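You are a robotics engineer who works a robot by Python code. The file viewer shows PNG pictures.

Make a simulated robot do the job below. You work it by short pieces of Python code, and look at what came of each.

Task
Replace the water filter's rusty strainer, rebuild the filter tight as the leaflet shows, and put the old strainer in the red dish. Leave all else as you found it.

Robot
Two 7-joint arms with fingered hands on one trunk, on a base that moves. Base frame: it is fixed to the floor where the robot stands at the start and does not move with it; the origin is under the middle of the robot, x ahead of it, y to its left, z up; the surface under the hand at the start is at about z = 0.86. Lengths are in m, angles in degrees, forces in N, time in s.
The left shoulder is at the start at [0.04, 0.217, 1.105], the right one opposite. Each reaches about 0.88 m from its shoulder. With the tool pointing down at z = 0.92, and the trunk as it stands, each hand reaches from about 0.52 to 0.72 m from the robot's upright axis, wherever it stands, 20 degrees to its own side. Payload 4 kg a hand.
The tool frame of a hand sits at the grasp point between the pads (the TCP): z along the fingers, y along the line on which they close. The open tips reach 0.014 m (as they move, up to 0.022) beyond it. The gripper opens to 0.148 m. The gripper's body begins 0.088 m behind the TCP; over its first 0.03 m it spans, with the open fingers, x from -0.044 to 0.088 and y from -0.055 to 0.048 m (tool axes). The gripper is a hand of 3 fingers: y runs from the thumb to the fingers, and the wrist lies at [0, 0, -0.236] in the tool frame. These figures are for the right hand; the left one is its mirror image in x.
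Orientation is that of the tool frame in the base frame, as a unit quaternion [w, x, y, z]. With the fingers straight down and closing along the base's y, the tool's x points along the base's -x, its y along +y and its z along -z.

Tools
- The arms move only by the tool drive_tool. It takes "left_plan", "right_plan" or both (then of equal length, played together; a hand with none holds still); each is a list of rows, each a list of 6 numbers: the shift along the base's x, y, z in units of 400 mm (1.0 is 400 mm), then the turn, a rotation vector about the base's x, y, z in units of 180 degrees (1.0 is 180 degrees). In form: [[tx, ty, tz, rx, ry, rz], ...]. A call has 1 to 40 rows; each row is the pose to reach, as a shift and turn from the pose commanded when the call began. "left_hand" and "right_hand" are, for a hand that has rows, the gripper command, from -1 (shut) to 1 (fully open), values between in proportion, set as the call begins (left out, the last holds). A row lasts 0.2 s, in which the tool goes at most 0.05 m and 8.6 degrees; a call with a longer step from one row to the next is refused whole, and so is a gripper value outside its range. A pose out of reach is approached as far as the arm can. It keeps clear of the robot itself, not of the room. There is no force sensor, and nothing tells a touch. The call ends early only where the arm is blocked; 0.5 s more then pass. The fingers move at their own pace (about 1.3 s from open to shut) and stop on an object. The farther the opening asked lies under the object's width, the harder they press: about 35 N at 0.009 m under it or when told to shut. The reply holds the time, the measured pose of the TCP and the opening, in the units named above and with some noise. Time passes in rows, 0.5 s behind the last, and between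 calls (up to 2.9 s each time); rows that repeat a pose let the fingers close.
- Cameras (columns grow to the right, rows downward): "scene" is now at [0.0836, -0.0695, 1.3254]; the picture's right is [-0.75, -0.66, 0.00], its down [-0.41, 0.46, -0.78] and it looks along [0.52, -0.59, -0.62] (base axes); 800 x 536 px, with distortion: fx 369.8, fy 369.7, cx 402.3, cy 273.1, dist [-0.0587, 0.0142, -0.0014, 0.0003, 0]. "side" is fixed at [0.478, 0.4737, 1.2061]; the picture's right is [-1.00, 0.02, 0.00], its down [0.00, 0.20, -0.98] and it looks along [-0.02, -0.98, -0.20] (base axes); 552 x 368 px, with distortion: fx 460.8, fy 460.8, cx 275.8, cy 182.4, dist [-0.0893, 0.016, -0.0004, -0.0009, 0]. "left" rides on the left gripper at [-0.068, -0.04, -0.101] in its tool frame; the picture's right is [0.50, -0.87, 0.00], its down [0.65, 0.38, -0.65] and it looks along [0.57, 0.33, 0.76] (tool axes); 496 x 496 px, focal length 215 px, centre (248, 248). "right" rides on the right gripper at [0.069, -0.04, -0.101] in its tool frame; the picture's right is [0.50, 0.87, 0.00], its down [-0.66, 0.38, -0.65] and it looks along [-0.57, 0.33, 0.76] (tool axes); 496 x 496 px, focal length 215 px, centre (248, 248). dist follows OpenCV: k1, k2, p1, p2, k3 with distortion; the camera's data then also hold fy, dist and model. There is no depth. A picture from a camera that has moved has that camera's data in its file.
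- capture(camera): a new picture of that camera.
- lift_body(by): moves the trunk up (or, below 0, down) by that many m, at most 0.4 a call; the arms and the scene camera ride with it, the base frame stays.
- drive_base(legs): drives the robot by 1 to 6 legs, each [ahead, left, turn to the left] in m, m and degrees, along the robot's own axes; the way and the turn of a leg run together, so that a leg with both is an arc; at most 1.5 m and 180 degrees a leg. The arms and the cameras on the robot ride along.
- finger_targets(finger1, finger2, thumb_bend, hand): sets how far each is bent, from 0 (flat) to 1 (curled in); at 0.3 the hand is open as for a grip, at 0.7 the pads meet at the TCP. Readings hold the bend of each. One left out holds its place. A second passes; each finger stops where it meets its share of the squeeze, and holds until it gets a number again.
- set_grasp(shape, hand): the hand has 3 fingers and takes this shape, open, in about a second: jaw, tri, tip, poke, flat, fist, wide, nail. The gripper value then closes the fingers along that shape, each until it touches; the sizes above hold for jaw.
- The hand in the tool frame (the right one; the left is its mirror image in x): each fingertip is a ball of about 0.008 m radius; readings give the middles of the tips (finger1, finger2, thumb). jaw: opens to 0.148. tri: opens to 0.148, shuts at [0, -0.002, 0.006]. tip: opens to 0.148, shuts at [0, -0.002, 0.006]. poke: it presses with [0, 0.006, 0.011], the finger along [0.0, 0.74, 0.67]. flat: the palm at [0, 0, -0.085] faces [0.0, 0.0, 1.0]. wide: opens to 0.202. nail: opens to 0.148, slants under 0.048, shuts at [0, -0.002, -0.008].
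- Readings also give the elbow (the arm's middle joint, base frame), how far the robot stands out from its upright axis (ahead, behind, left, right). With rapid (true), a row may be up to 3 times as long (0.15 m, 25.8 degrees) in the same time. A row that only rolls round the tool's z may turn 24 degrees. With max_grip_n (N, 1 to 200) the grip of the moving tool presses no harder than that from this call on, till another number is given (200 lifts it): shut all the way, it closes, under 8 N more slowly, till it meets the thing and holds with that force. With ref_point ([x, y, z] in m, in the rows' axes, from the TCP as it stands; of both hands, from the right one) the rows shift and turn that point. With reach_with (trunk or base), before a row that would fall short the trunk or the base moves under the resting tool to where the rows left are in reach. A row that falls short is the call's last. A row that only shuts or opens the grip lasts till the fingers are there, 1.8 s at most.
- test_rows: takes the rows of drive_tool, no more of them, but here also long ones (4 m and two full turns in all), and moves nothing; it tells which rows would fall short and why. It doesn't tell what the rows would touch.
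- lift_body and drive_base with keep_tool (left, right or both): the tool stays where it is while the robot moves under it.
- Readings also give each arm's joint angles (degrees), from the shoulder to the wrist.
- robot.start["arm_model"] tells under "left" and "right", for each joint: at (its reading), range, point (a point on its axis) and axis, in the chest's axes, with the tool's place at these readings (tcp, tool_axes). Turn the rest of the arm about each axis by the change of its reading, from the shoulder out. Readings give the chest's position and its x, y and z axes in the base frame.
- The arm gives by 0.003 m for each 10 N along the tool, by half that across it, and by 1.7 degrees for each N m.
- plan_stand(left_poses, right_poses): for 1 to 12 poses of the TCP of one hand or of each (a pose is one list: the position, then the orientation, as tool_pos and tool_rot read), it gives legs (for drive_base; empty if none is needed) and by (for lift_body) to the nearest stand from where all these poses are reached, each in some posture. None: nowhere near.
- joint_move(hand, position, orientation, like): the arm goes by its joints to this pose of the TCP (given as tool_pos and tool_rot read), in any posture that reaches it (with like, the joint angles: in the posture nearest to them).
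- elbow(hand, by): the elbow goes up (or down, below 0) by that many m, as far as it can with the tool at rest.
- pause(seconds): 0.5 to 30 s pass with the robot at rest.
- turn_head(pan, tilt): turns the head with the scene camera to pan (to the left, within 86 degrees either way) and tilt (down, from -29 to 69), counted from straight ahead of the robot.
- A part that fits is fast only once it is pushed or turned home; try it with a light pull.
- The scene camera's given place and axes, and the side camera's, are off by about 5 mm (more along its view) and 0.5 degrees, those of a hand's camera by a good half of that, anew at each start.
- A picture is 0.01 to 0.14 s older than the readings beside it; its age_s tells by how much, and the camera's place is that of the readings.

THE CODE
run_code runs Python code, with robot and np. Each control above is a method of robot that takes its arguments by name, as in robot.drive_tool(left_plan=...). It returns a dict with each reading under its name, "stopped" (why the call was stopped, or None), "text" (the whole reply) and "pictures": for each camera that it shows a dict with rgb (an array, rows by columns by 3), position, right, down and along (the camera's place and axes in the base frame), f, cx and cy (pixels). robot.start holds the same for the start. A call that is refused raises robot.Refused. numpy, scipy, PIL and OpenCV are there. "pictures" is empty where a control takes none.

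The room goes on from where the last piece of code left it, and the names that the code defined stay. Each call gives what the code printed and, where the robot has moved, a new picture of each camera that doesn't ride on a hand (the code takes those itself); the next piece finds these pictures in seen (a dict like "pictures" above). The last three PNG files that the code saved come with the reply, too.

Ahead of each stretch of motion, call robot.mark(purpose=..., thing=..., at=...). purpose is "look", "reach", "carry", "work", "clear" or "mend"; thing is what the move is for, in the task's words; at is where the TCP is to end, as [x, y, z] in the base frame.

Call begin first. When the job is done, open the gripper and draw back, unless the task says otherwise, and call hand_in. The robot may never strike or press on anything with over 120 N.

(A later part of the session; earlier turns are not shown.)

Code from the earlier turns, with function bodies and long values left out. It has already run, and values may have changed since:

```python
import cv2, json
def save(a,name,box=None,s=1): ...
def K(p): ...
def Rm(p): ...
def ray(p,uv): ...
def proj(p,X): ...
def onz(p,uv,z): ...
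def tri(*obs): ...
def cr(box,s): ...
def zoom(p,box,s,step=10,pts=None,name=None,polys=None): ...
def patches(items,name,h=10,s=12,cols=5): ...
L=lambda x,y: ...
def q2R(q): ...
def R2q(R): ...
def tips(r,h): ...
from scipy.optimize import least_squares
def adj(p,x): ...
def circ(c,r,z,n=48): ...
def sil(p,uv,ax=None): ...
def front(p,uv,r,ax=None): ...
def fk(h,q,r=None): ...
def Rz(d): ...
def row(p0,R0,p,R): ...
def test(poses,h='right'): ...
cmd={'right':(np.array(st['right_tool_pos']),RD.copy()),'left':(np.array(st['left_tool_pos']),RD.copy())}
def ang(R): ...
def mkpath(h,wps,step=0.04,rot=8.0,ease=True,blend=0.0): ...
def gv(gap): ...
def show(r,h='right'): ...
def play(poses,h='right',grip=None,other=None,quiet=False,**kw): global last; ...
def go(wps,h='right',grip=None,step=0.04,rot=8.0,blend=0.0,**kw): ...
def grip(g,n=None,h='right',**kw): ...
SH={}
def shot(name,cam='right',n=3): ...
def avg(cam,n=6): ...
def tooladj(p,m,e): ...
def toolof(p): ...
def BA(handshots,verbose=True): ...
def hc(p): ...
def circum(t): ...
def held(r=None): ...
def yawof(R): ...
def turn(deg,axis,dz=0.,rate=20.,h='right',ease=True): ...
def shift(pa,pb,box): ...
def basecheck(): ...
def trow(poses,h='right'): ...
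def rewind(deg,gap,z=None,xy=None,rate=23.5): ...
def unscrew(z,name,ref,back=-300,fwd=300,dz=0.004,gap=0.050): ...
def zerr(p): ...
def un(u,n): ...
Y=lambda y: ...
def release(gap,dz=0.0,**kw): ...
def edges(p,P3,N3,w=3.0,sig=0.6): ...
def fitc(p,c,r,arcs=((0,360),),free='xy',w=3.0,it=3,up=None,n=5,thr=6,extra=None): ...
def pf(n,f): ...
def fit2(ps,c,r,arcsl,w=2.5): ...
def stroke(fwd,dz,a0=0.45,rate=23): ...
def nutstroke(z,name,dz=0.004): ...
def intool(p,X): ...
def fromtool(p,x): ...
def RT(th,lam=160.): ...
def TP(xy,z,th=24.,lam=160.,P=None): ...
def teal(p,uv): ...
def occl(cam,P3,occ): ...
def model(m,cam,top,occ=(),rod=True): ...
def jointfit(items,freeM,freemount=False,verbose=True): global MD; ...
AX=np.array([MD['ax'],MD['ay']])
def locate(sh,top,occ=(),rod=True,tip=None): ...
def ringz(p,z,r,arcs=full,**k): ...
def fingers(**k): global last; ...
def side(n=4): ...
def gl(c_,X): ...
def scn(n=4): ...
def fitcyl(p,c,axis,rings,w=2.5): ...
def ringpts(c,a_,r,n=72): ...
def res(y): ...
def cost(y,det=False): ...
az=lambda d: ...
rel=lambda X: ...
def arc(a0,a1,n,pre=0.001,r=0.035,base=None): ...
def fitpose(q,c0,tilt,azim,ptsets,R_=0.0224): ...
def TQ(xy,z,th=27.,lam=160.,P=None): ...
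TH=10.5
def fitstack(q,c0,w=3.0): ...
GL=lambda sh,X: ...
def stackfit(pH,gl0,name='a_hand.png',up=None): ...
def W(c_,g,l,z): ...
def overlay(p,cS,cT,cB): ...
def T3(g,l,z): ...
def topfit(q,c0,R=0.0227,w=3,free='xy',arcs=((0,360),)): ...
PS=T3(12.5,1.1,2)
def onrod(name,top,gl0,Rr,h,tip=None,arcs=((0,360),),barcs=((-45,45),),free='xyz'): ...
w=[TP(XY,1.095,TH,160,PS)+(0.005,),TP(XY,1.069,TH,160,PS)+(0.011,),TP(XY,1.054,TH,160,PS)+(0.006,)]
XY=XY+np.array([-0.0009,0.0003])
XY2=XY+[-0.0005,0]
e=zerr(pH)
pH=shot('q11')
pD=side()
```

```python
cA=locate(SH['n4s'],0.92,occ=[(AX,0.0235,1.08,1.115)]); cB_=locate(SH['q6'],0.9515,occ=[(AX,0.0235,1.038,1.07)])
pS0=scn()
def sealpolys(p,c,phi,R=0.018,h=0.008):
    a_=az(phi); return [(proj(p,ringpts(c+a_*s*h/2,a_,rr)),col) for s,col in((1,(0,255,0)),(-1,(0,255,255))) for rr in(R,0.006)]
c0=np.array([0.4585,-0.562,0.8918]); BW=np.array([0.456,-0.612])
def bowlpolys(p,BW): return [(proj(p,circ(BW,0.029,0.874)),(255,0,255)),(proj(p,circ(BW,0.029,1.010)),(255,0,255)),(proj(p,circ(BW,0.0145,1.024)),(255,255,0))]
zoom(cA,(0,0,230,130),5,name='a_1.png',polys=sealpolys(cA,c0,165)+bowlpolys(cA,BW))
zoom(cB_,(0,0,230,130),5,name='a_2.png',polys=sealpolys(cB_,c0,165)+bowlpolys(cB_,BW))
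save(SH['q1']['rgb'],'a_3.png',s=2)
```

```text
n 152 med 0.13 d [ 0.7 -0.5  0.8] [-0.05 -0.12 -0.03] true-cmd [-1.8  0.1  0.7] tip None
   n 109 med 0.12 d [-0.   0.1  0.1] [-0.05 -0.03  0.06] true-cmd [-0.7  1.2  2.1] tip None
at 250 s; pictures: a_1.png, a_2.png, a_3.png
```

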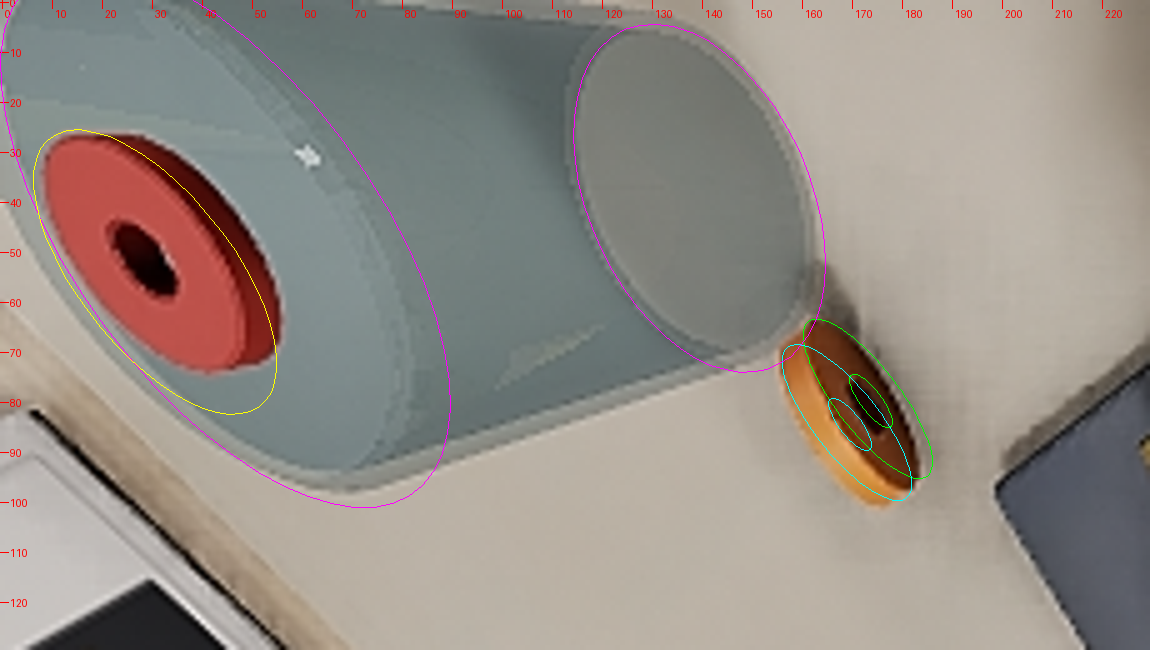

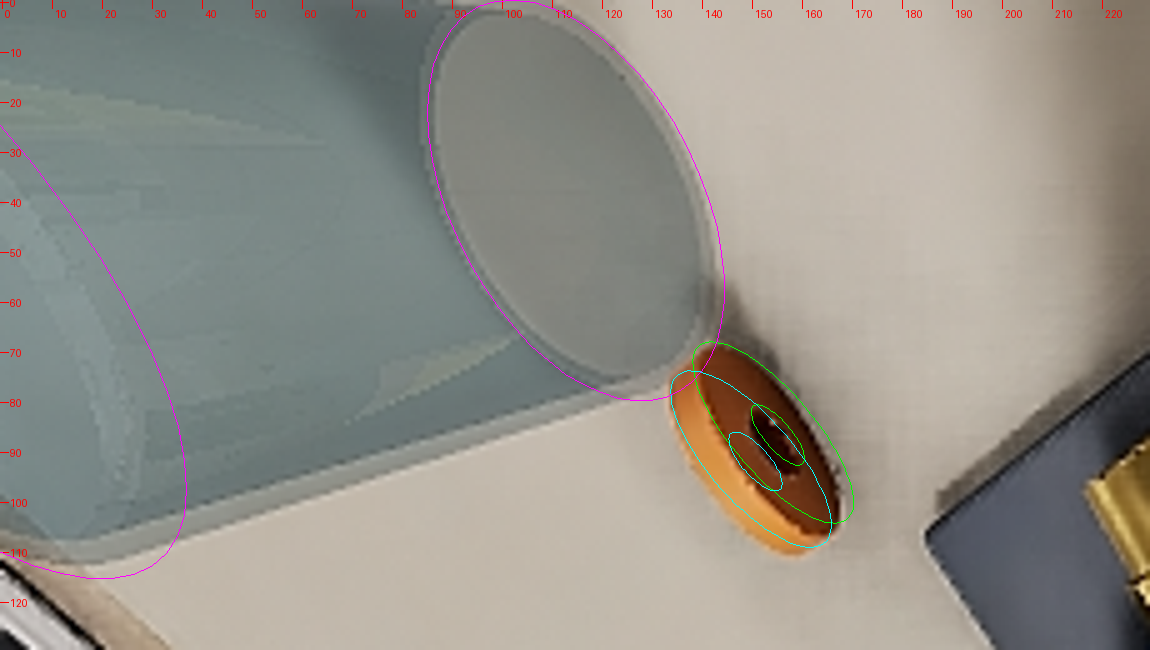

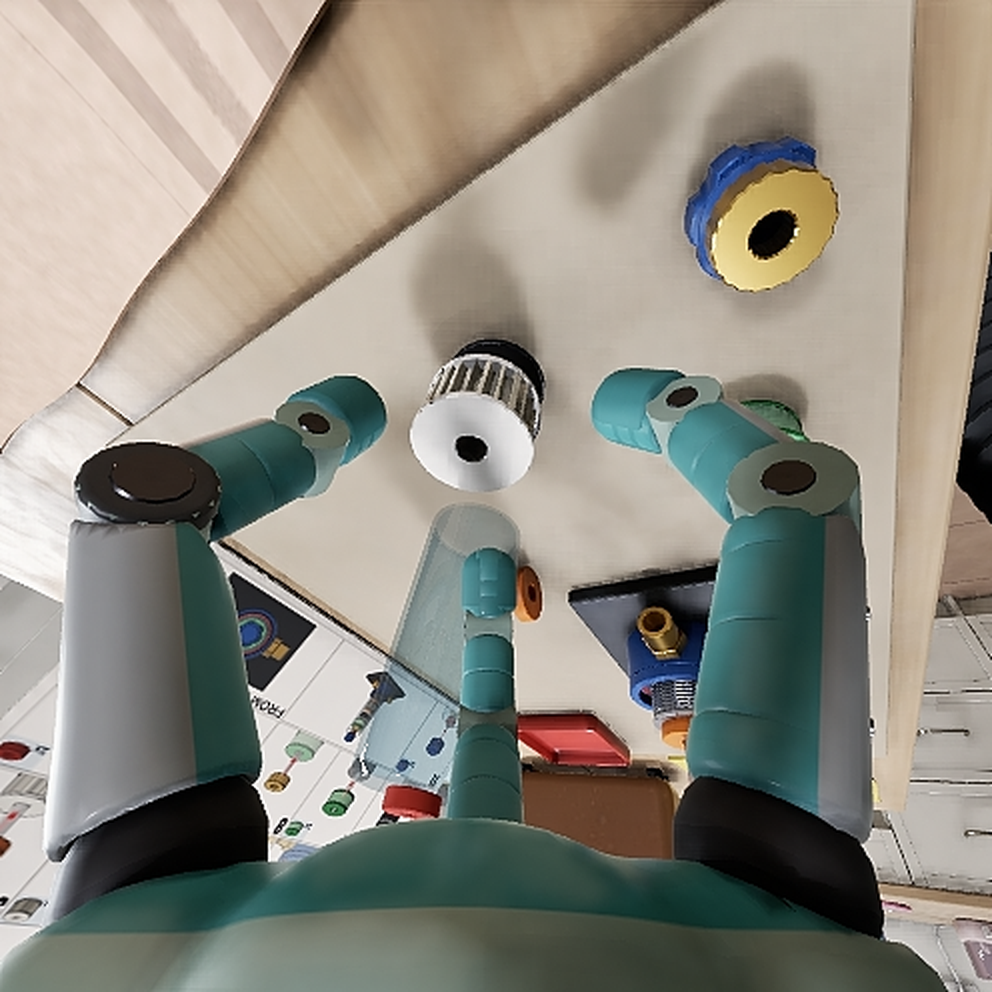

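```python
def ornge(p):
    h=cv2.cvtColor(p['rgb'],cv2.COLOR_RGB2HSV).astype(float); return (h[...,1]>125)&(h[...,0]<22)&(h[...,0]>4)
def sil_pts(p,c,rad=24):
    u,v=proj(p,c)[0].astype(int); m=np.zeros(p['rgb'].shape[:2],np.uint8); o=ornge(p); m[v-rad:v+rad,u-rad:u+rad]=o[v-rad:v+rad,u-rad:u+rad]
    cs_,_=cv2.findContours(m,cv2.RETR_EXTERNAL,cv2.CHAIN_APPROX_NONE); return max(cs_,key=len)[:,0].astype(float)
obs=[(p,sil_pts(p,c0,rad)) for p,rad in((cA,26),(cB_,30),(pS0,12))]
def res_(x):
    out=[]
    for p,E in obs:
        a_=az(x[2]); P=np.vstack([ringpts(np.r_[x[:2]/1000,0.8918]+a_*s*0.004,a_,0.018) for s in(1,-1)])
        hull=cv2.convexHull(proj(p,P).astype(np.float32)); out+=[cv2.pointPolygonTest(hull,(float(u),float(v)),True)-0.5 for u,v in E]
    return np.array(out)
so=least_squares(res_,[461,-563,167],diff_step=3e-4,loss='soft_l1',f_scale=0.5); print(so.x,np.median(np.abs(so.fun)))
S2=np.r_[so.x[:2]/1000,0.8918]; PH2=so.x[2]
fb=fitc(cA,(0.457,-0.6115,1.024),0.0125,free='xyr',arcs=((110,250),),w=4); print('washer',fb['c'],fb['r'])
fb=fitc(cA,(0.457,-0.6115,0.874),0.0295,free='xyr',arcs=((-70,70),),w=2); print('bowl rim',fb['c'],fb['r'])
e1=np.array([0.866,0.5,0]); n1=np.array([0.5,-0.866,0])
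def onplane(sh,uv,off):
    o,v=ray(hc(sh),uv); o=intool(sh,o); v=toolof(sh)[1].T@v; X=o+v*(off-o@n1)/(v@n1); return round(X@e1,4),round(X[2],4)
print(onplane(SH['s6'],(356,242),0.012),onplane(SH['s6'],(305,210.5),0.010))
print(onplane(SH['q1'],(395,238.5),0.012),onplane(SH['q1'],(341.5,198),0.010))
save(SH['R0']['rgb'],'a_1.png',s=2); print(SH['R0'].get('r',{}).get('right_bend'))
```

```text
[ 460.446  -562.9427  156.192 ] 0.2660949520787572
washer [ 0.4515 -0.6061  1.024 ] 0.019066822443488503
bowl rim [ 0.4558 -0.6142  0.874 ] 0.029166412072819708
(np.float64(0.0525), np.float64(-0.0478)) (np.float64(0.0411), np.float64(-0.0152))
(np.float64(0.0623), np.float64(-0.0522)) (np.float64(0.0571), np.float64(-0.0183))
[0.3, 0.3, 0.3]
at 250 s; pictures: a_1.png
```

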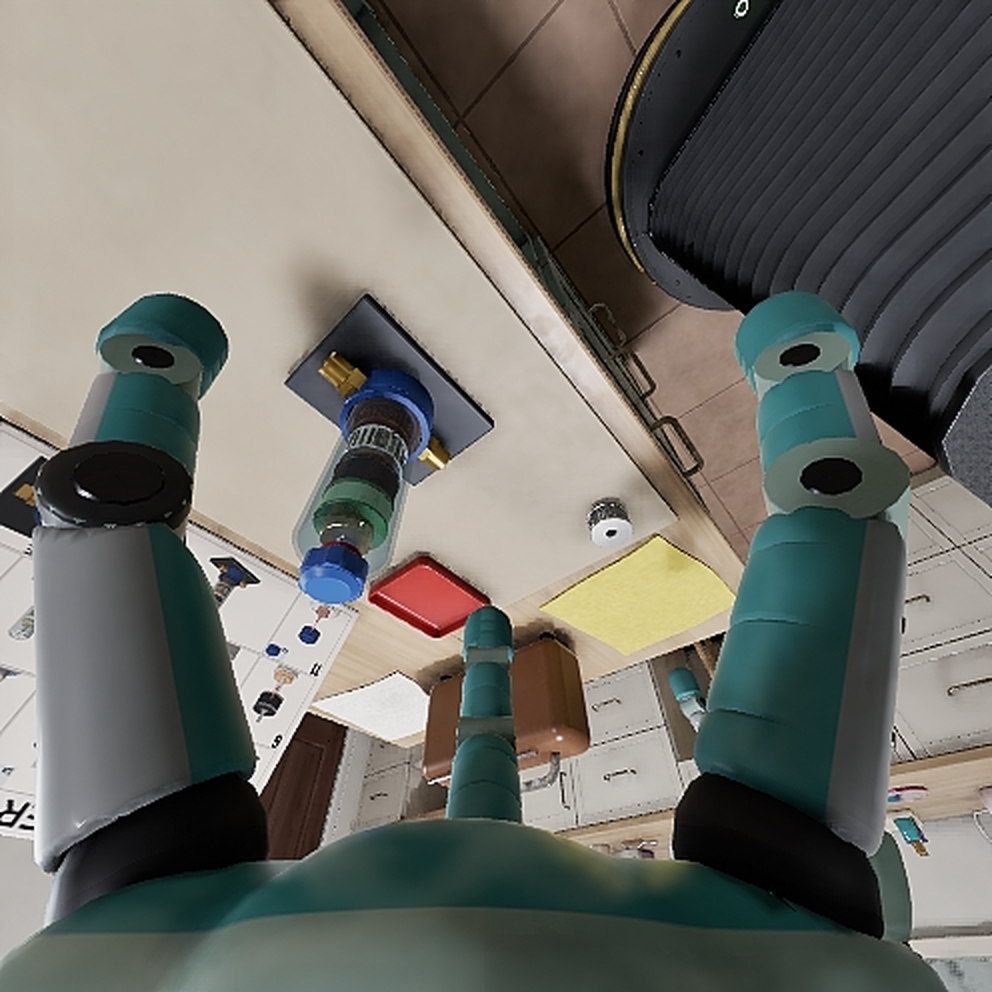

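```python
j3=(onplane(SH['R0'],(417.5,238),0.012),onplane(SH['R0'],(400,177.5),0.010)); print(j3)
BND=[0.2,0.3,0.51,0.62,0.7]
PIP=np.array([(0.076,-0.061),j3[0],(0.0623,-0.0522),(0.0525,-0.0478),(0.044,-0.046)],float)
DIP=np.array([(0.093,-0.031),j3[1],(0.0571,-0.0183),(0.0411,-0.0152),(0.029,-0.013)],float)
TIP=np.array([(0.100,-0.004),(0.082,0.002),(0.045,0.002),(0.0265,0.001),(0.012,0.001)])
FD=[np.array([0.866,0.5,0]),np.array([-0.866,0.5,0]),np.array([0,-1.,0])]
def handpts(b):
    P=[];Rr=[];lab=[]
    for i,(d,bb) in enumerate(zip(FD,b)):
        J=[np.array([0.034,-0.090])]+[np.array([np.interp(bb,BND,T[:,0]),np.interp(bb,BND,T[:,1])]) for T in(PIP,DIP,TIP)]
        for k in range(3):
            for u in np.linspace(0,1,5):
                x=J[k]*(1-u)+J[k+1]*u; P.append(d*x[0]+[0,0,x[1]]); Rr.append(0.0125 if k==0 else 0.0115); lab.append('f1 f2 th'.split()[i])
        for z in(-0.1,-0.115): P.append(d*0.033+[0,0,z]); Rr.append(0.02); lab.append('palm')
    for a_ in range(0,360,30): P.append(az(a_)*0.028+[0,0,-0.103]); Rr.append(0.017); lab.append('palm')
    for z in np.arange(-0.14,-0.25,-0.02): P.append([0,0,z]); Rr.append(0.036); lab.append('wrist')
    for u in np.linspace(0.5,1.12,5): P.append([0.069*u,-0.04*u,-0.11]); Rr.append(0.018); lab.append('cam')
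    return np.array(P,float),np.array(Rr),lab
OBS=dict(rod=(AX,0.005,0.92,1.075),stack=(AX,0.023,0.92,0.9795),cup=(AX,0.036,0.88,0.924),port=(un(0.06,0),0.014,0.89,0.913),bowl=((0.4563,-0.613),0.029,0.87,1.016),washer=((0.4563,-0.613),0.013,1.0,1.024),green=((0.306,-0.574),0.023,0.87,0.896),carbon=((0.362,-0.676),0.023,0.87,0.90),nut=((0.259,-0.659),0.017,0.87,0.903),seal=(S2[:2],0.018,0.87,0.91),old=((0.4585,-0.2842),0.0225,0.87,0.90))
def clear(ps,b,skip=(),lim=0.02):
    P,Rr,lab=handpts(b); out={}
    for i,(p,R) in enumerate(ps):
        X=p+P@R.T; ds={}
        for k,(c,rr,z0,z1) in OBS.items():
            if k in skip: continue
            dr=np.linalg.norm(X[:,:2]-np.array(c),axis=1)-rr; dz=np.maximum(z0-X[:,2],X[:,2]-z1)
            ds[k]=np.where((dr<0)&(dz<0),np.maximum(dr,dz),np.hypot(np.maximum(dr,0),np.maximum(dz,0)))-Rr
        u_=np.array([-0.341,-0.940]); n_=np.array([0.940,-0.341]); D_=X[:,:2]-AX
        ds['plate']=np.linalg.norm(np.maximum(np.c_[abs(D_@u_)-0.0752,abs(D_@n_)-0.055,X[:,2]-0.8835],0),axis=1)-Rr
        ds['mat']=X[:,2]-0.8738-Rr
        for k,d in ds.items():
            j=d.argmin()
            if d[j]<out.get(k,(9,))[0]: out[k]=(d[j],i,lab[j])
    return {k:(round(v[0]*1000,1),)+v[1:] for k,v in out.items() if v[0]<lim}
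HK=np.array([0.481,-0.564])-0.096*az(-8)[:2]+[0.001,-0.0015]
out=TP(XY2+az(160)[:2]*0.06,0.992,26,160,PS)
hovS=(np.r_[HK,0.938],Y(-38))
ps=mkpath('right',[out+(0.02,),(np.array([0.335,-0.47,0.985]),RT(14,150)),(np.array([0.345,-0.535,0.96]),RT(4,128)),hovS],step=0.03,blend=0.8)
print(len(ps),trow(ps+[(np.r_[HK,0.90],Y(-38)),(np.array([0.386,-0.566,0.887]),Y(-19))])[:200])
print(clear(ps,(0.51,0.5,0.52)))
print(clear([hovS],(0.55,0.22,0.55)),clear([(np.r_[HK,0.898],Y(-38))],(0.55,0.22,0.55),skip=('seal',)))
print(clear([(np.array([0.386,-0.566,0.888]),Y(-19))],(0.55,0.28,0.55),skip=('seal',)))
```

```text
((np.float64(0.0668), np.float64(-0.0549)), (np.float64(0.0783), np.float64(-0.0222)))
12 every row is in reach
right fingertips at the last pose, as now bent (base frame): [[0.357, -0.533, 0.881], [0.429, -0.557, 0.881], [0.371, -0.605, 0.881]]
{'rod': (np.float64(16.4), 0, 'palm'), 'stack': (np.float64(2.7), 0, 'f2'), 'cup': (np.float64(18.1), 0, 'f1'), 'bowl': (np.float64(11.2), 11, 'f2'), 'seal': (np.float64(16.2), 11, 'f2')}
{'bowl': (np.float64(9.2), 0, 'f2'), 'seal': (np.float64(19.6), 0, 'f2')} {'port': (np.float64(13.9), 0, 'f1'), 'bowl': (np.float64(9.2), 0, 'f2'), 'plate': (np.float64(7.4), 0, 'f1'), 'mat': (np.float64(11.1), 0, 'f1')}
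{'bowl': (np.float64(11.9), 0, 'palm'), 'plate': (np.float64(12.8), 0, 'f2'), 'mat': (np.float64(1.1), 0, 'f1')}
at 250 s; pictures: scene, side
```

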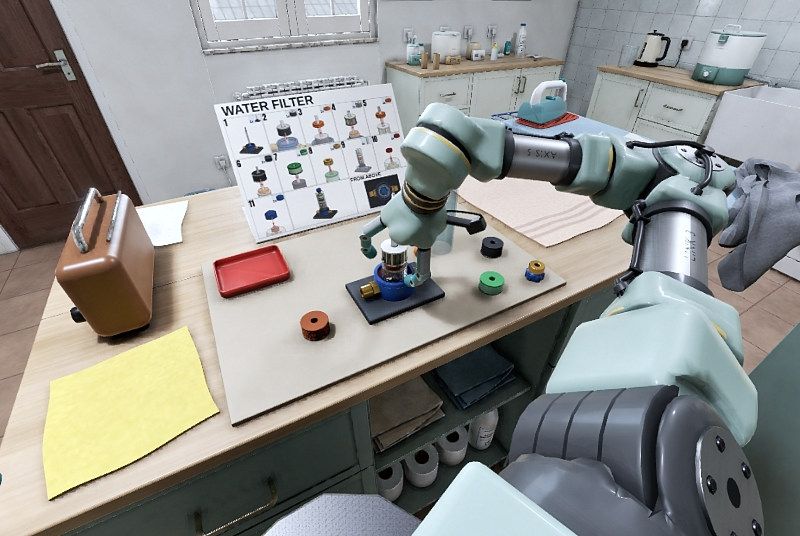

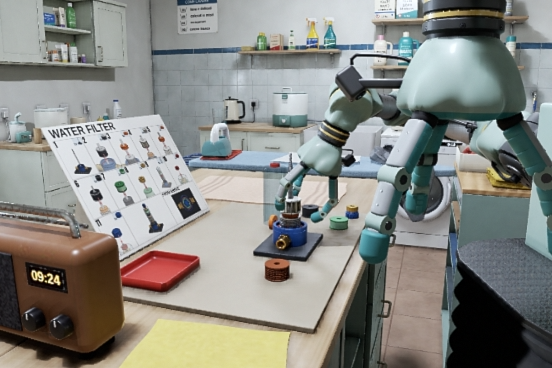

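```python
ps=mkpath('right',[TP(XY2+az(160)[:2]*0.004,0.992,26,160,PS)+(0.015,),TP(XY2+az(160)[:2]*0.06,1.0,26,160,PS)+(0.025,),(np.array([0.335,-0.47,0.987]),RT(14,150)),(np.array([0.345,-0.535,0.96]),RT(4,128)),hovS],step=0.03,blend=0.7)
print(len(ps),clear(ps,(0.51,0.5,0.52)))
robot.mark(purpose='mend',thing='second seal',at=np.r_[HK,0.898].tolist())
r=play(ps)
r=fingers(finger1=0.55,finger2=0.22,thumb_bend=0.55)
pH=shot('h1'); pD=side(); pS=scn(); q=hc(pH)
tipw=fromtool(pH,r['right_fingertips'][1]); print('tip',tipw)
zoom(q,(150,170,350,370),5,name='a_hand.png',polys=sealpolys(q,S2,PH2)+bowlpolys(q,(0.4563,-0.613)));zoom(pS,(390,170,500,300),7,name='a_scene.png');zoom(pD,(245,150,335,250),9,name='a_side.png')
```

```text
13 {'rod': (np.float64(11.3), 0, 'palm'), 'stack': (np.float64(3.6), 0, 'f2'), 'cup': (np.float64(16.1), 0, 'f1'), 'bowl': (np.float64(11.2), 12, 'f2'), 'seal': (np.float64(16.2), 12, 'f2')}
t=253.3 stop=None p=[ 0.3862 -0.5518  0.9391] err_mm=[-0.7343  0.3394  1.1   ] rerr=[-0.04 -0.11 -0.17] gap=0.0582 bend=[0.51, 0.5, 0.52]
  tips=[[0.0369, 0.0222, 0.0056], [-0.0389, 0.0229, 0.0069], [0.0, -0.0406, 0.0063]] q=[-47.0, 97.8, 54.3, 95.1, -124.4, 118.7, 99.4] chest=[0.0037, -0.0019, 1.1046]
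t=254.6 stop=None p=[ 0.3864 -0.5517  0.9392] err_mm=[-0.5343  0.4394  1.2   ] rerr=[-0.11  0.04 -0.17] gap=0.0469 bend=[0.55, 0.33, 0.56]
  tips=[[0.0324, 0.0184, 0.0059], [-0.0663, 0.0381, 0.0051], [0.0004, -0.0352, 0.007]] q=[-47.0, 97.7, 54.4, 95.2, -124.5, 118.7, 99.4] chest=[0.0039, -0.0019, 1.1046]
tip [ 0.4608 -0.5617  0.9327]
at 255 s; pictures: scene, side, a_hand.png, a_scene.png, a_side.png
```

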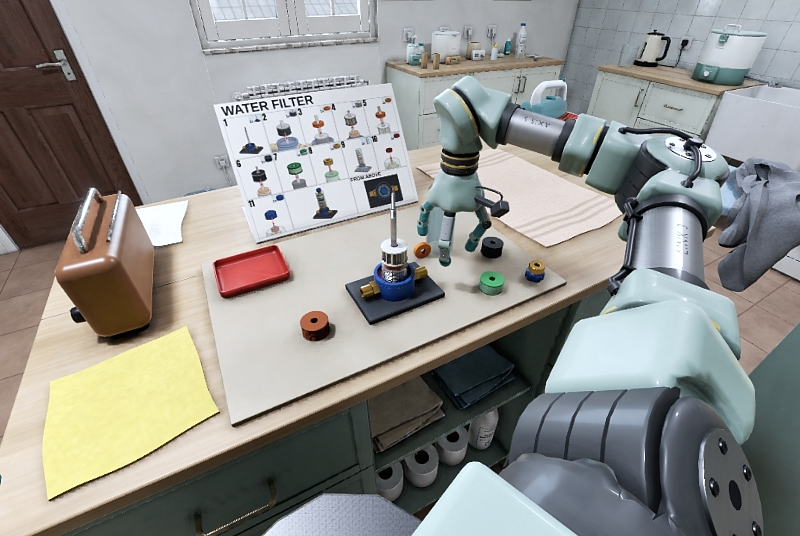

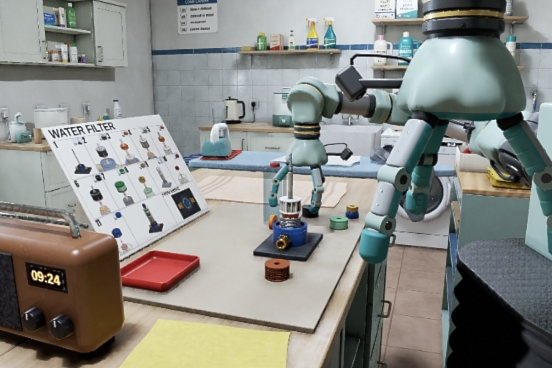

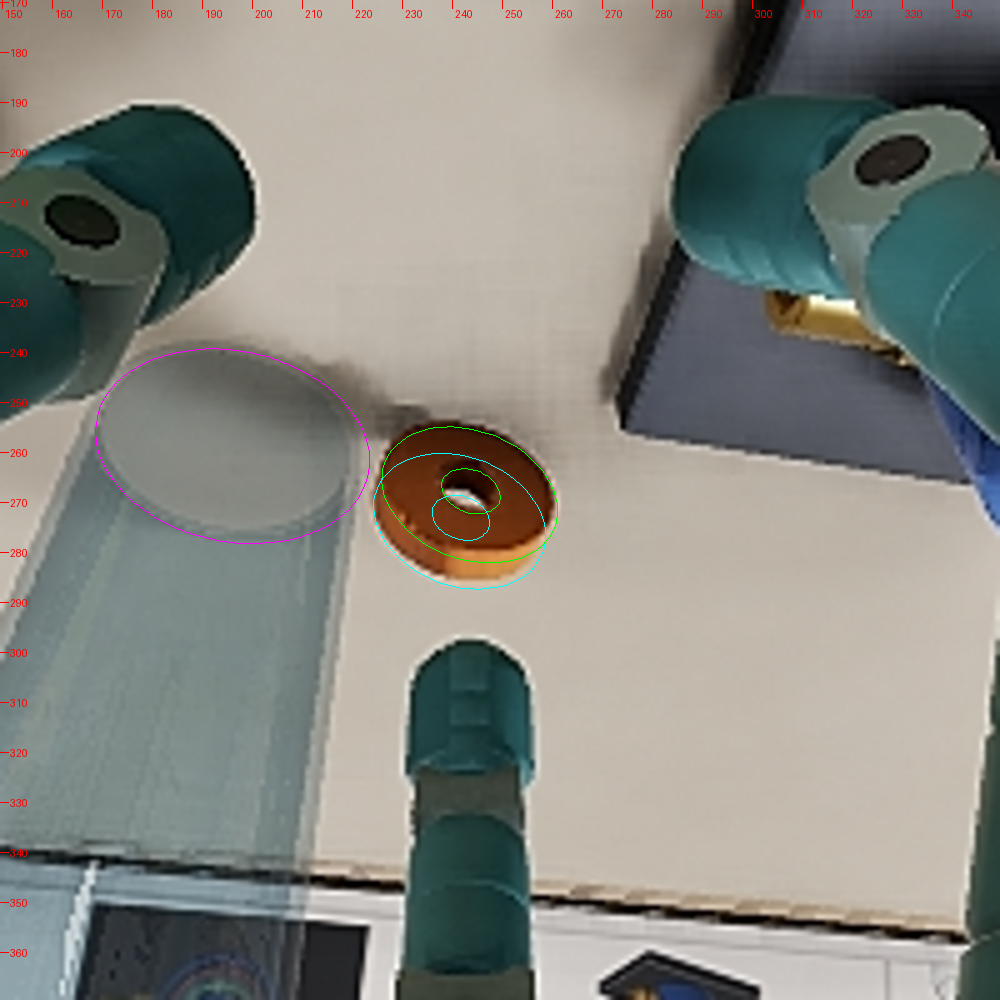

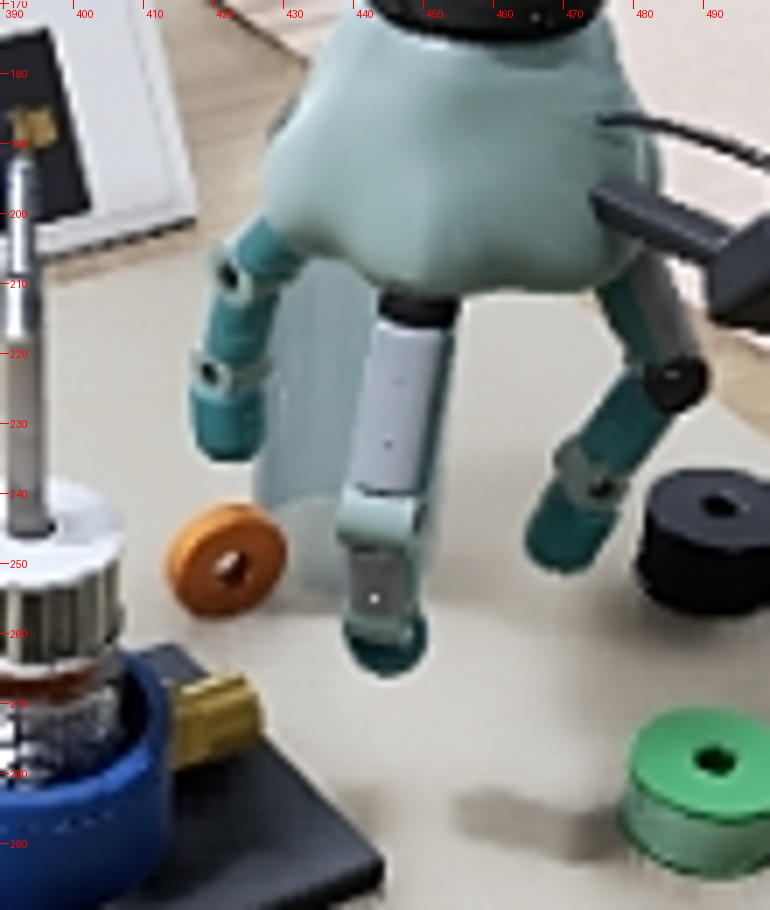

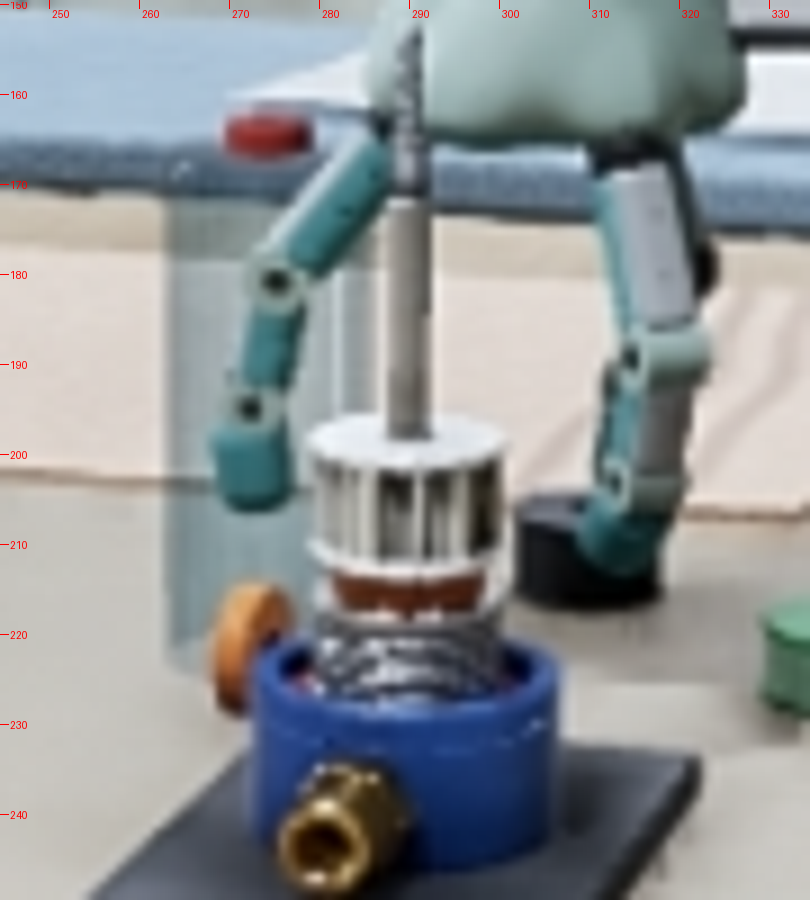

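```python
r=go([(np.r_[HK+[0,0.0005],0.928],Y(-38))],step=0.006)
pH=shot('h2'); pD=side(); pS=scn(); q=hc(pH)
tipw=fromtool(pH,r['right_fingertips'][1]); print('tip',tipw)
zoom(q,(170,200,330,380),5,name='a_hand.png',polys=sealpolys(q,S2,PH2)+bowlpolys(q,(0.4563,-0.613)));zoom(pS,(390,170,500,300),7,name='a_scene.png');zoom(pD,(245,150,335,250),9,name='a_side.png')
```

```text
t=255.8 stop=None p=[ 0.3846 -0.5517  0.929 ] err_mm=[-2.3343 -0.0606  1.    ] rerr=[-0.11  0.04 -0.17] gap=0.0469 bend=[0.55, 0.23, 0.56]
  tips=[[0.0324, 0.0184, 0.0059], [-0.0785, 0.0451, 0.0023], [0.0004, -0.0352, 0.007]] q=[-47.9, 97.3, 54.0, 95.7, -123.9, 116.8, 100.5] chest=[0.0039, -0.0019, 1.1046]
tip [ 0.4749 -0.5641  0.9257]
at 256 s; pictures: scene, side, a_hand.png, a_scene.png, a_side.png
```

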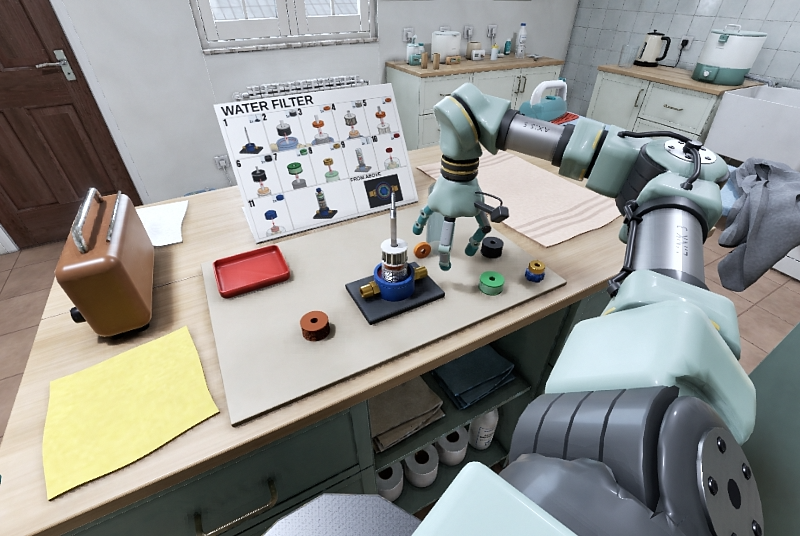

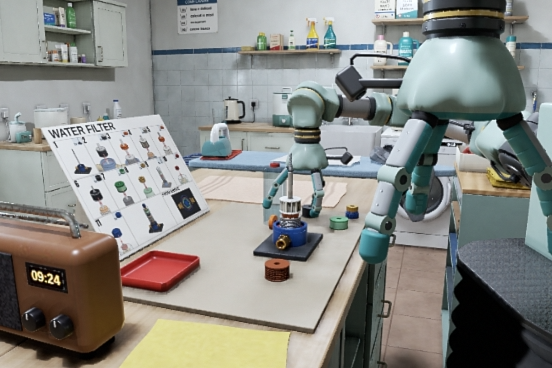

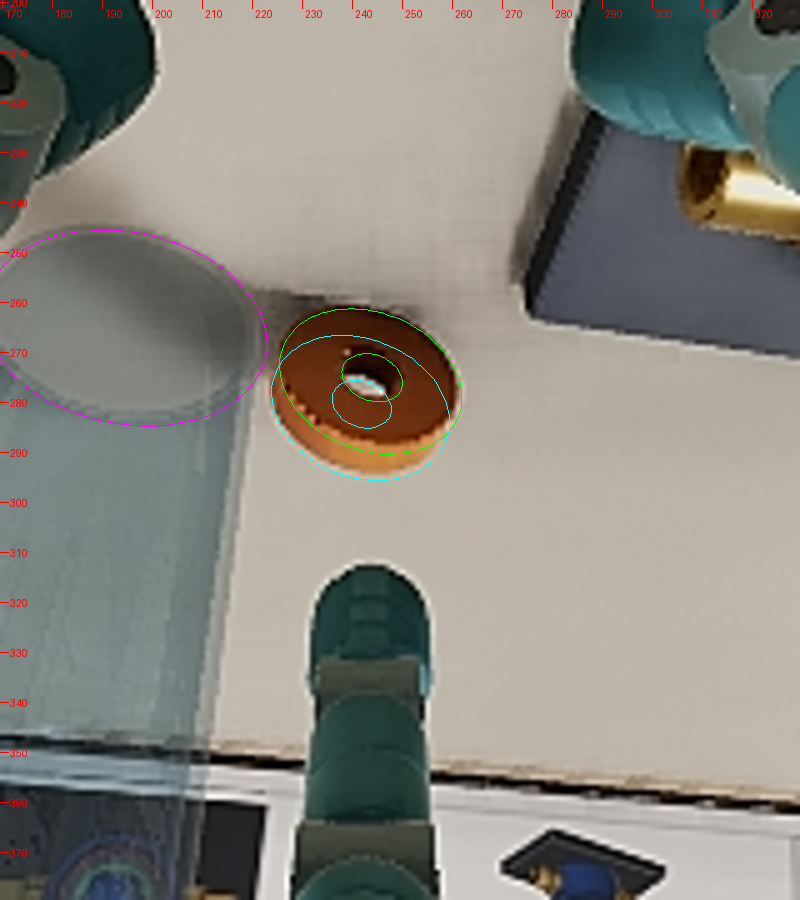

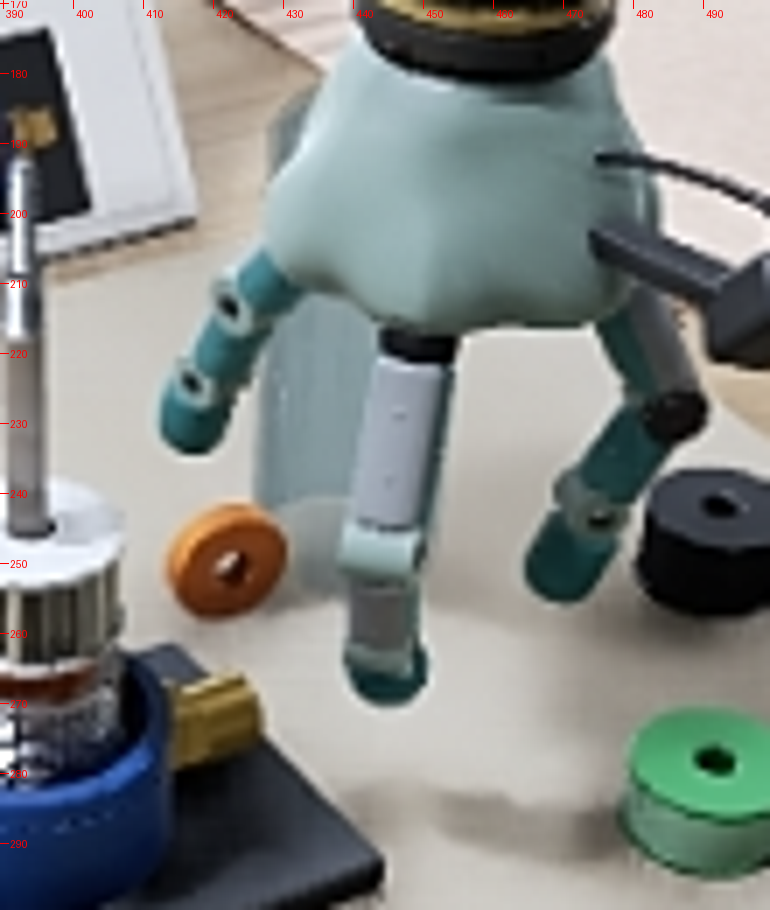

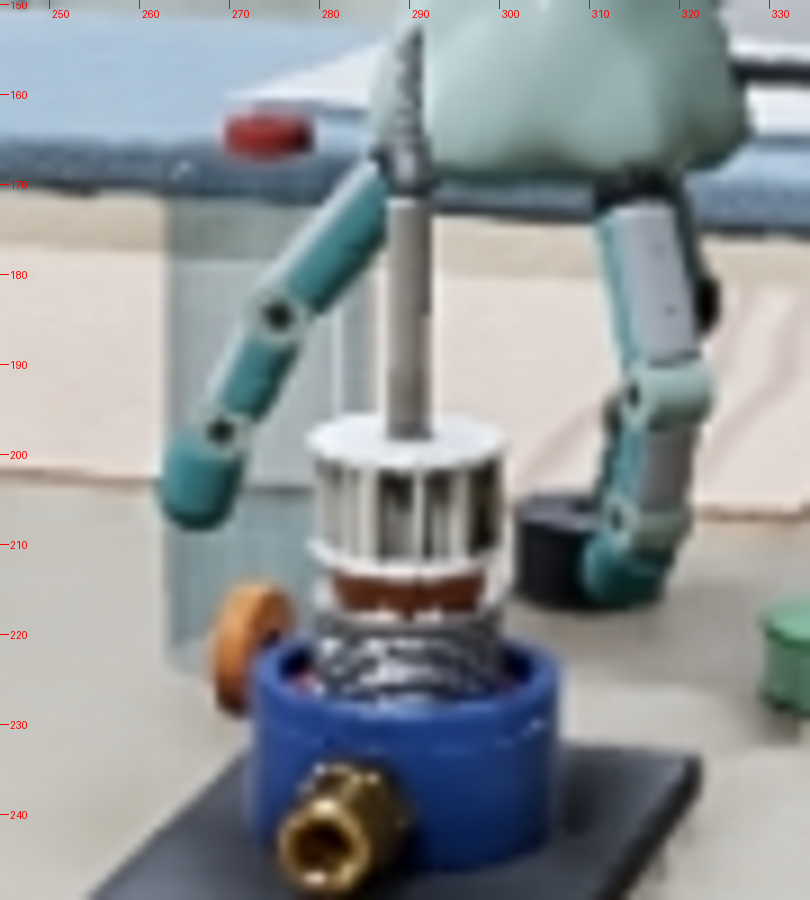

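```python
h0=HK+[0.0065,-0.0005]
ps=mkpath('right',[(np.r_[h0,0.921],Y(-38),0.008),(np.r_[h0,0.9045],Y(-38),0.008),(np.r_[h0+az(162)[:2]*0.019,0.9035],Y(-38),0.004)],blend=0.3)
print(len(ps),clear(ps,(0.55,0.23,0.56),skip=('seal',)))
robot.mark(purpose='mend',thing='second seal',at=ps[-1][0].tolist())
r=play(ps)
pH=shot('h3'); pD=side(); pS=scn(); q=hc(pH)
zoom(q,(170,200,330,380),5,name='a_hand.png');zoom(pS,(390,190,500,300),7,name='a_scene.png');zoom(pD,(245,150,335,250),9,name='a_side.png')
```

```text
10 {'port': (np.float64(8.1), 3, 'f1'), 'bowl': (np.float64(9.6), 1, 'f2'), 'green': (np.float64(12.9), 9, 'th'), 'plate': (np.float64(10.8), 9, 'f1'), 'mat': (np.float64(16.6), 9, 'f1')}
t=258.1 stop=None p=[ 0.3725 -0.5459  0.9052] err_mm=[-2.8642  0.8681  1.7   ] rerr=[ 0.    0.   -0.17] gap=0.0469 bend=[0.55, 0.23, 0.56]
  tips=[[0.0324, 0.0184, 0.0059], [-0.0785, 0.0451, 0.0023], [0.0004, -0.0352, 0.007]] q=[-43.0, 95.3, 45.9, 99.2, -122.5, 112.1, 104.5] chest=[0.0038, -0.0019, 1.1043]
at 258 s; pictures: scene, side, a_hand.png, a_scene.png, a_side.png
```

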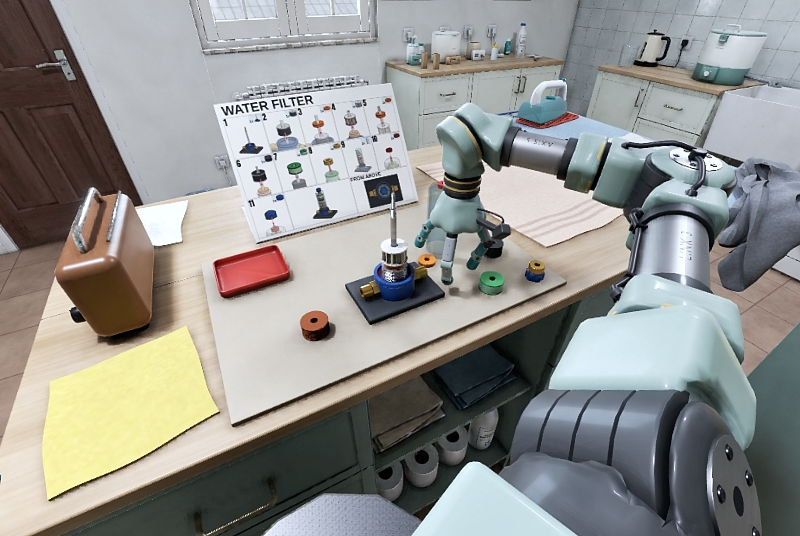

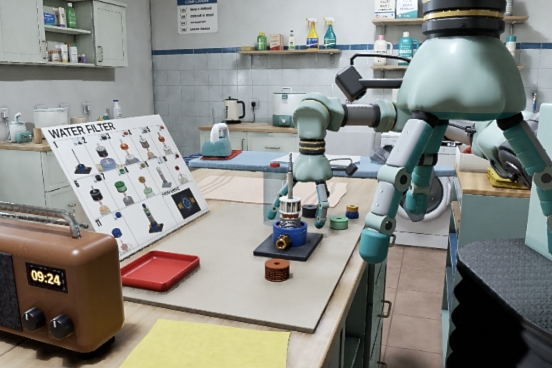

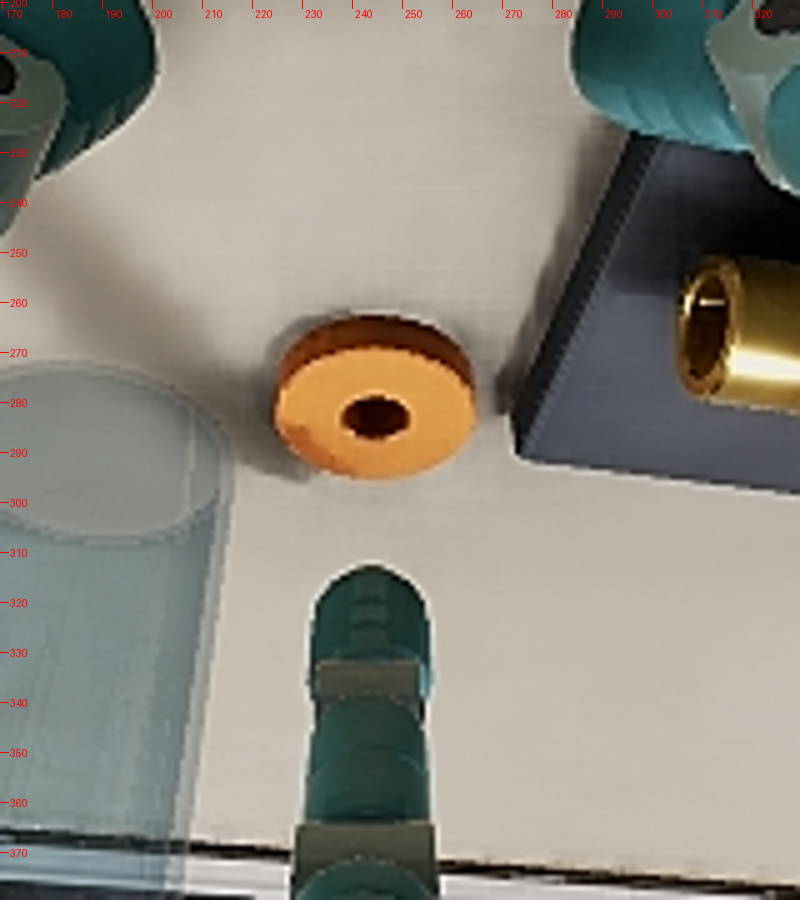

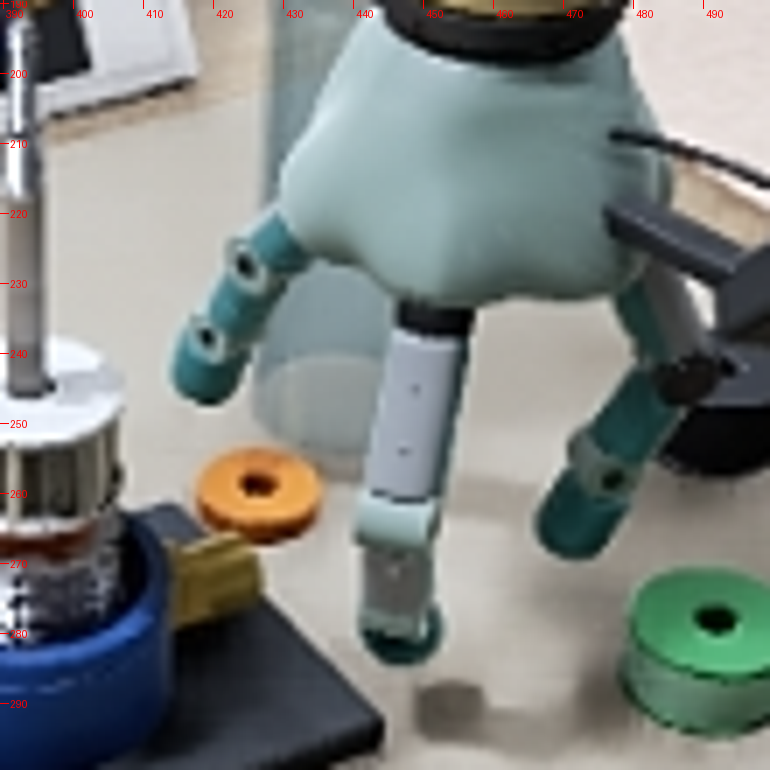

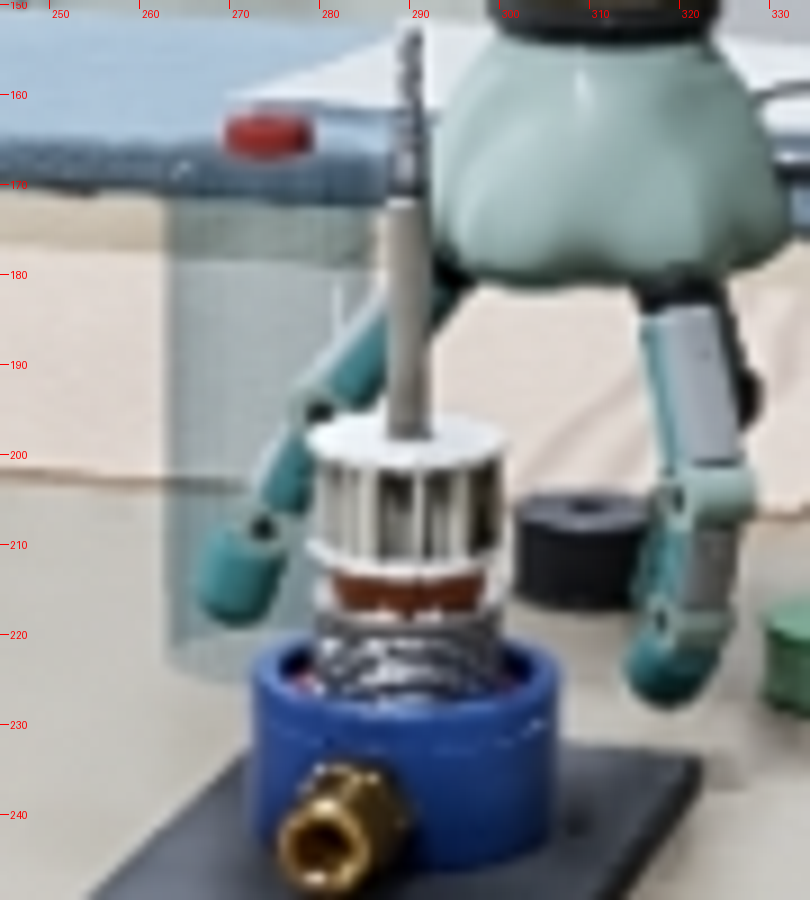

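```python
c0=onz(q,(244.7,282.8),0.8818)
f,fh=topfit(q,c0,0.0178,w=2); print(f['c'],fh['c'],f['med'],intool(pH,fh['c']))
fs=fitc(pS,fh['c'],0.0178,arcs=((60,300),),free='xy',w=2); print('scene',fs['c'])
SL=cmd['right'][0]+cmd['right'][1]@intool(pH,(f['c']+fh['c'])/2); print('cmd coords',SL)
for a_ in (5,10,15):
    for d_ in (0.058,0.062):
        F=SL[:2]-d_*az(a_)[:2]
        print(a_,d_,F,clear([(np.r_[F+[-0.0015,0.001],0.8885],Y(a_-30))],(0.55,0.23,0.56),skip=('seal',)),clear([(np.r_[F+[-0.0015,0.001],0.8885],Y(a_-30))],(0.55,0.5,0.56),skip=('seal',)))
```

```text
[ 0.4422 -0.5541  0.8818] [ 0.4424 -0.554   0.8818] 0.2369565165410437 [-0.0594  0.0353  0.0234]
scene [ 0.4425 -0.5567  0.8818]
cmd coords [ 0.4437 -0.5556  0.8801]
5 0.058 [ 0.386  -0.5606] {'bowl': (np.float64(16.3), 0, 'palm'), 'plate': (np.float64(16.0), 0, 'f1'), 'mat': (np.float64(1.6), 0, 'f1')} {'bowl': (np.float64(16.3), 0, 'palm'), 'plate': (np.float64(16.0), 0, 'f1'), 'mat': (np.float64(1.2), 0, 'f2')}
5 0.062 [ 0.382 -0.561] {'bowl': (np.float64(18.0), 0, 'f2'), 'plate': (np.float64(17.6), 0, 'f1'), 'mat': (np.float64(1.6), 0, 'f1')} {'bowl': (np.float64(18.5), 0, 'f2'), 'plate': (np.float64(17.6), 0, 'f1'), 'mat': (np.float64(1.2), 0, 'f2')}
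10 0.058 [ 0.3866 -0.5656] {'bowl': (np.float64(13.3), 0, 'palm'), 'plate': (np.float64(18.7), 0, 'f2'), 'mat': (np.float64(1.6), 0, 'f1')} {'bowl': (np.float64(13.3), 0, 'palm'), 'plate': (np.float64(19.5), 0, 'f2'), 'mat': (np.float64(1.2), 0, 'f2')}
10 0.062 [ 0.3827 -0.5663] {'bowl': (np.float64(15.9), 0, 'palm'), 'plate': (np.float64(16.0), 0, 'f2'), 'mat': (np.float64(1.6), 0, 'f1')} {'bowl': (np.float64(15.9), 0, 'palm'), 'mat': (np.float64(1.2), 0, 'f2')}
15 0.058 [ 0.3877 -0.5706] {'bowl': (np.float64(9.5), 0, 'palm'), 'plate': (np.float64(16.5), 0, 'f2'), 'mat': (np.float64(1.6), 0, 'f1')} {'bowl': (np.float64(9.5), 0, 'palm'), 'mat': (np.float64(1.2), 0, 'f2')}
15 0.062 [ 0.3839 -0.5716] {'bowl': (np.float64(12.6), 0, 'palm'), 'plate': (np.float64(13.9), 0, 'f2'), 'mat': (np.float64(1.6), 0, 'f1')} {'bowl': (np.float64(12.6), 0, 'palm'), 'mat': (np.float64(1.2), 0, 'f2')}
at 258 s; pictures: none, as the robot has not moved
```

```python
a_=6; F=SL[:2]-0.0545*az(a_)[:2]; RF=Y(a_-30)
ps=mkpath('right',[(np.r_[F,0.900],RF),(np.r_[F,0.8868],RF,0.006)],step=0.012,rot=5,blend=0.3)
print(F,len(ps),clear(ps,(0.55,0.23,0.56),skip=('seal',)))
robot.mark(purpose='mend',thing='second seal',at=ps[-1][0].tolist())
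r=play(ps,max_grip_n=8)
pH=shot('h4'); q=hc(pH); print('zerr',zerr(pH))
f,fh=topfit(q,np.r_[0.4423,-0.554,0.8818],0.0178,w=4,arcs=((-130,130),)); x_=intool(pH,fh['c']); print(x_,'along',x_@FD[1],'across',x_@np.array([0.5,0.866,0]))
zoom(q,(170,200,330,380),5,name='a_hand.png',polys=[(f['poly'],(0,255,0))]); zoom(scn(),(390,190,500,300),7,name='a_scene.png')
```

```text
[ 0.3895 -0.5613] 7 {'bowl': (np.float64(11.6), 4, 'palm'), 'green': (np.float64(15.0), 0, 'th'), 'plate': (np.float64(11.5), 0, 'f1'), 'mat': (np.float64(-0.1), 6, 'f1')}
t=259.9 stop=None p=[ 0.3882 -0.5598  0.8869] err_mm=[-1.3484  1.465   0.1   ] rerr=[ 0.    0.   -0.13] gap=0.0471 bend=[0.55, 0.23, 0.56]
  tips=[[0.0324, 0.0184, 0.0059], [-0.0785, 0.0451, 0.0023], [0.0004, -0.0352, 0.007]] q=[-45.8, 97.8, 43.3, 94.3, -118.0, 104.8, 90.7] chest=[0.004, -0.0019, 1.1043]
zerr -0.320820480133599
[-0.0465  0.0265  0.0042] along 0.053534539441697414 across -0.0002860267888161171
at 260 s; pictures: scene, side, a_hand.png, a_scene.png
```

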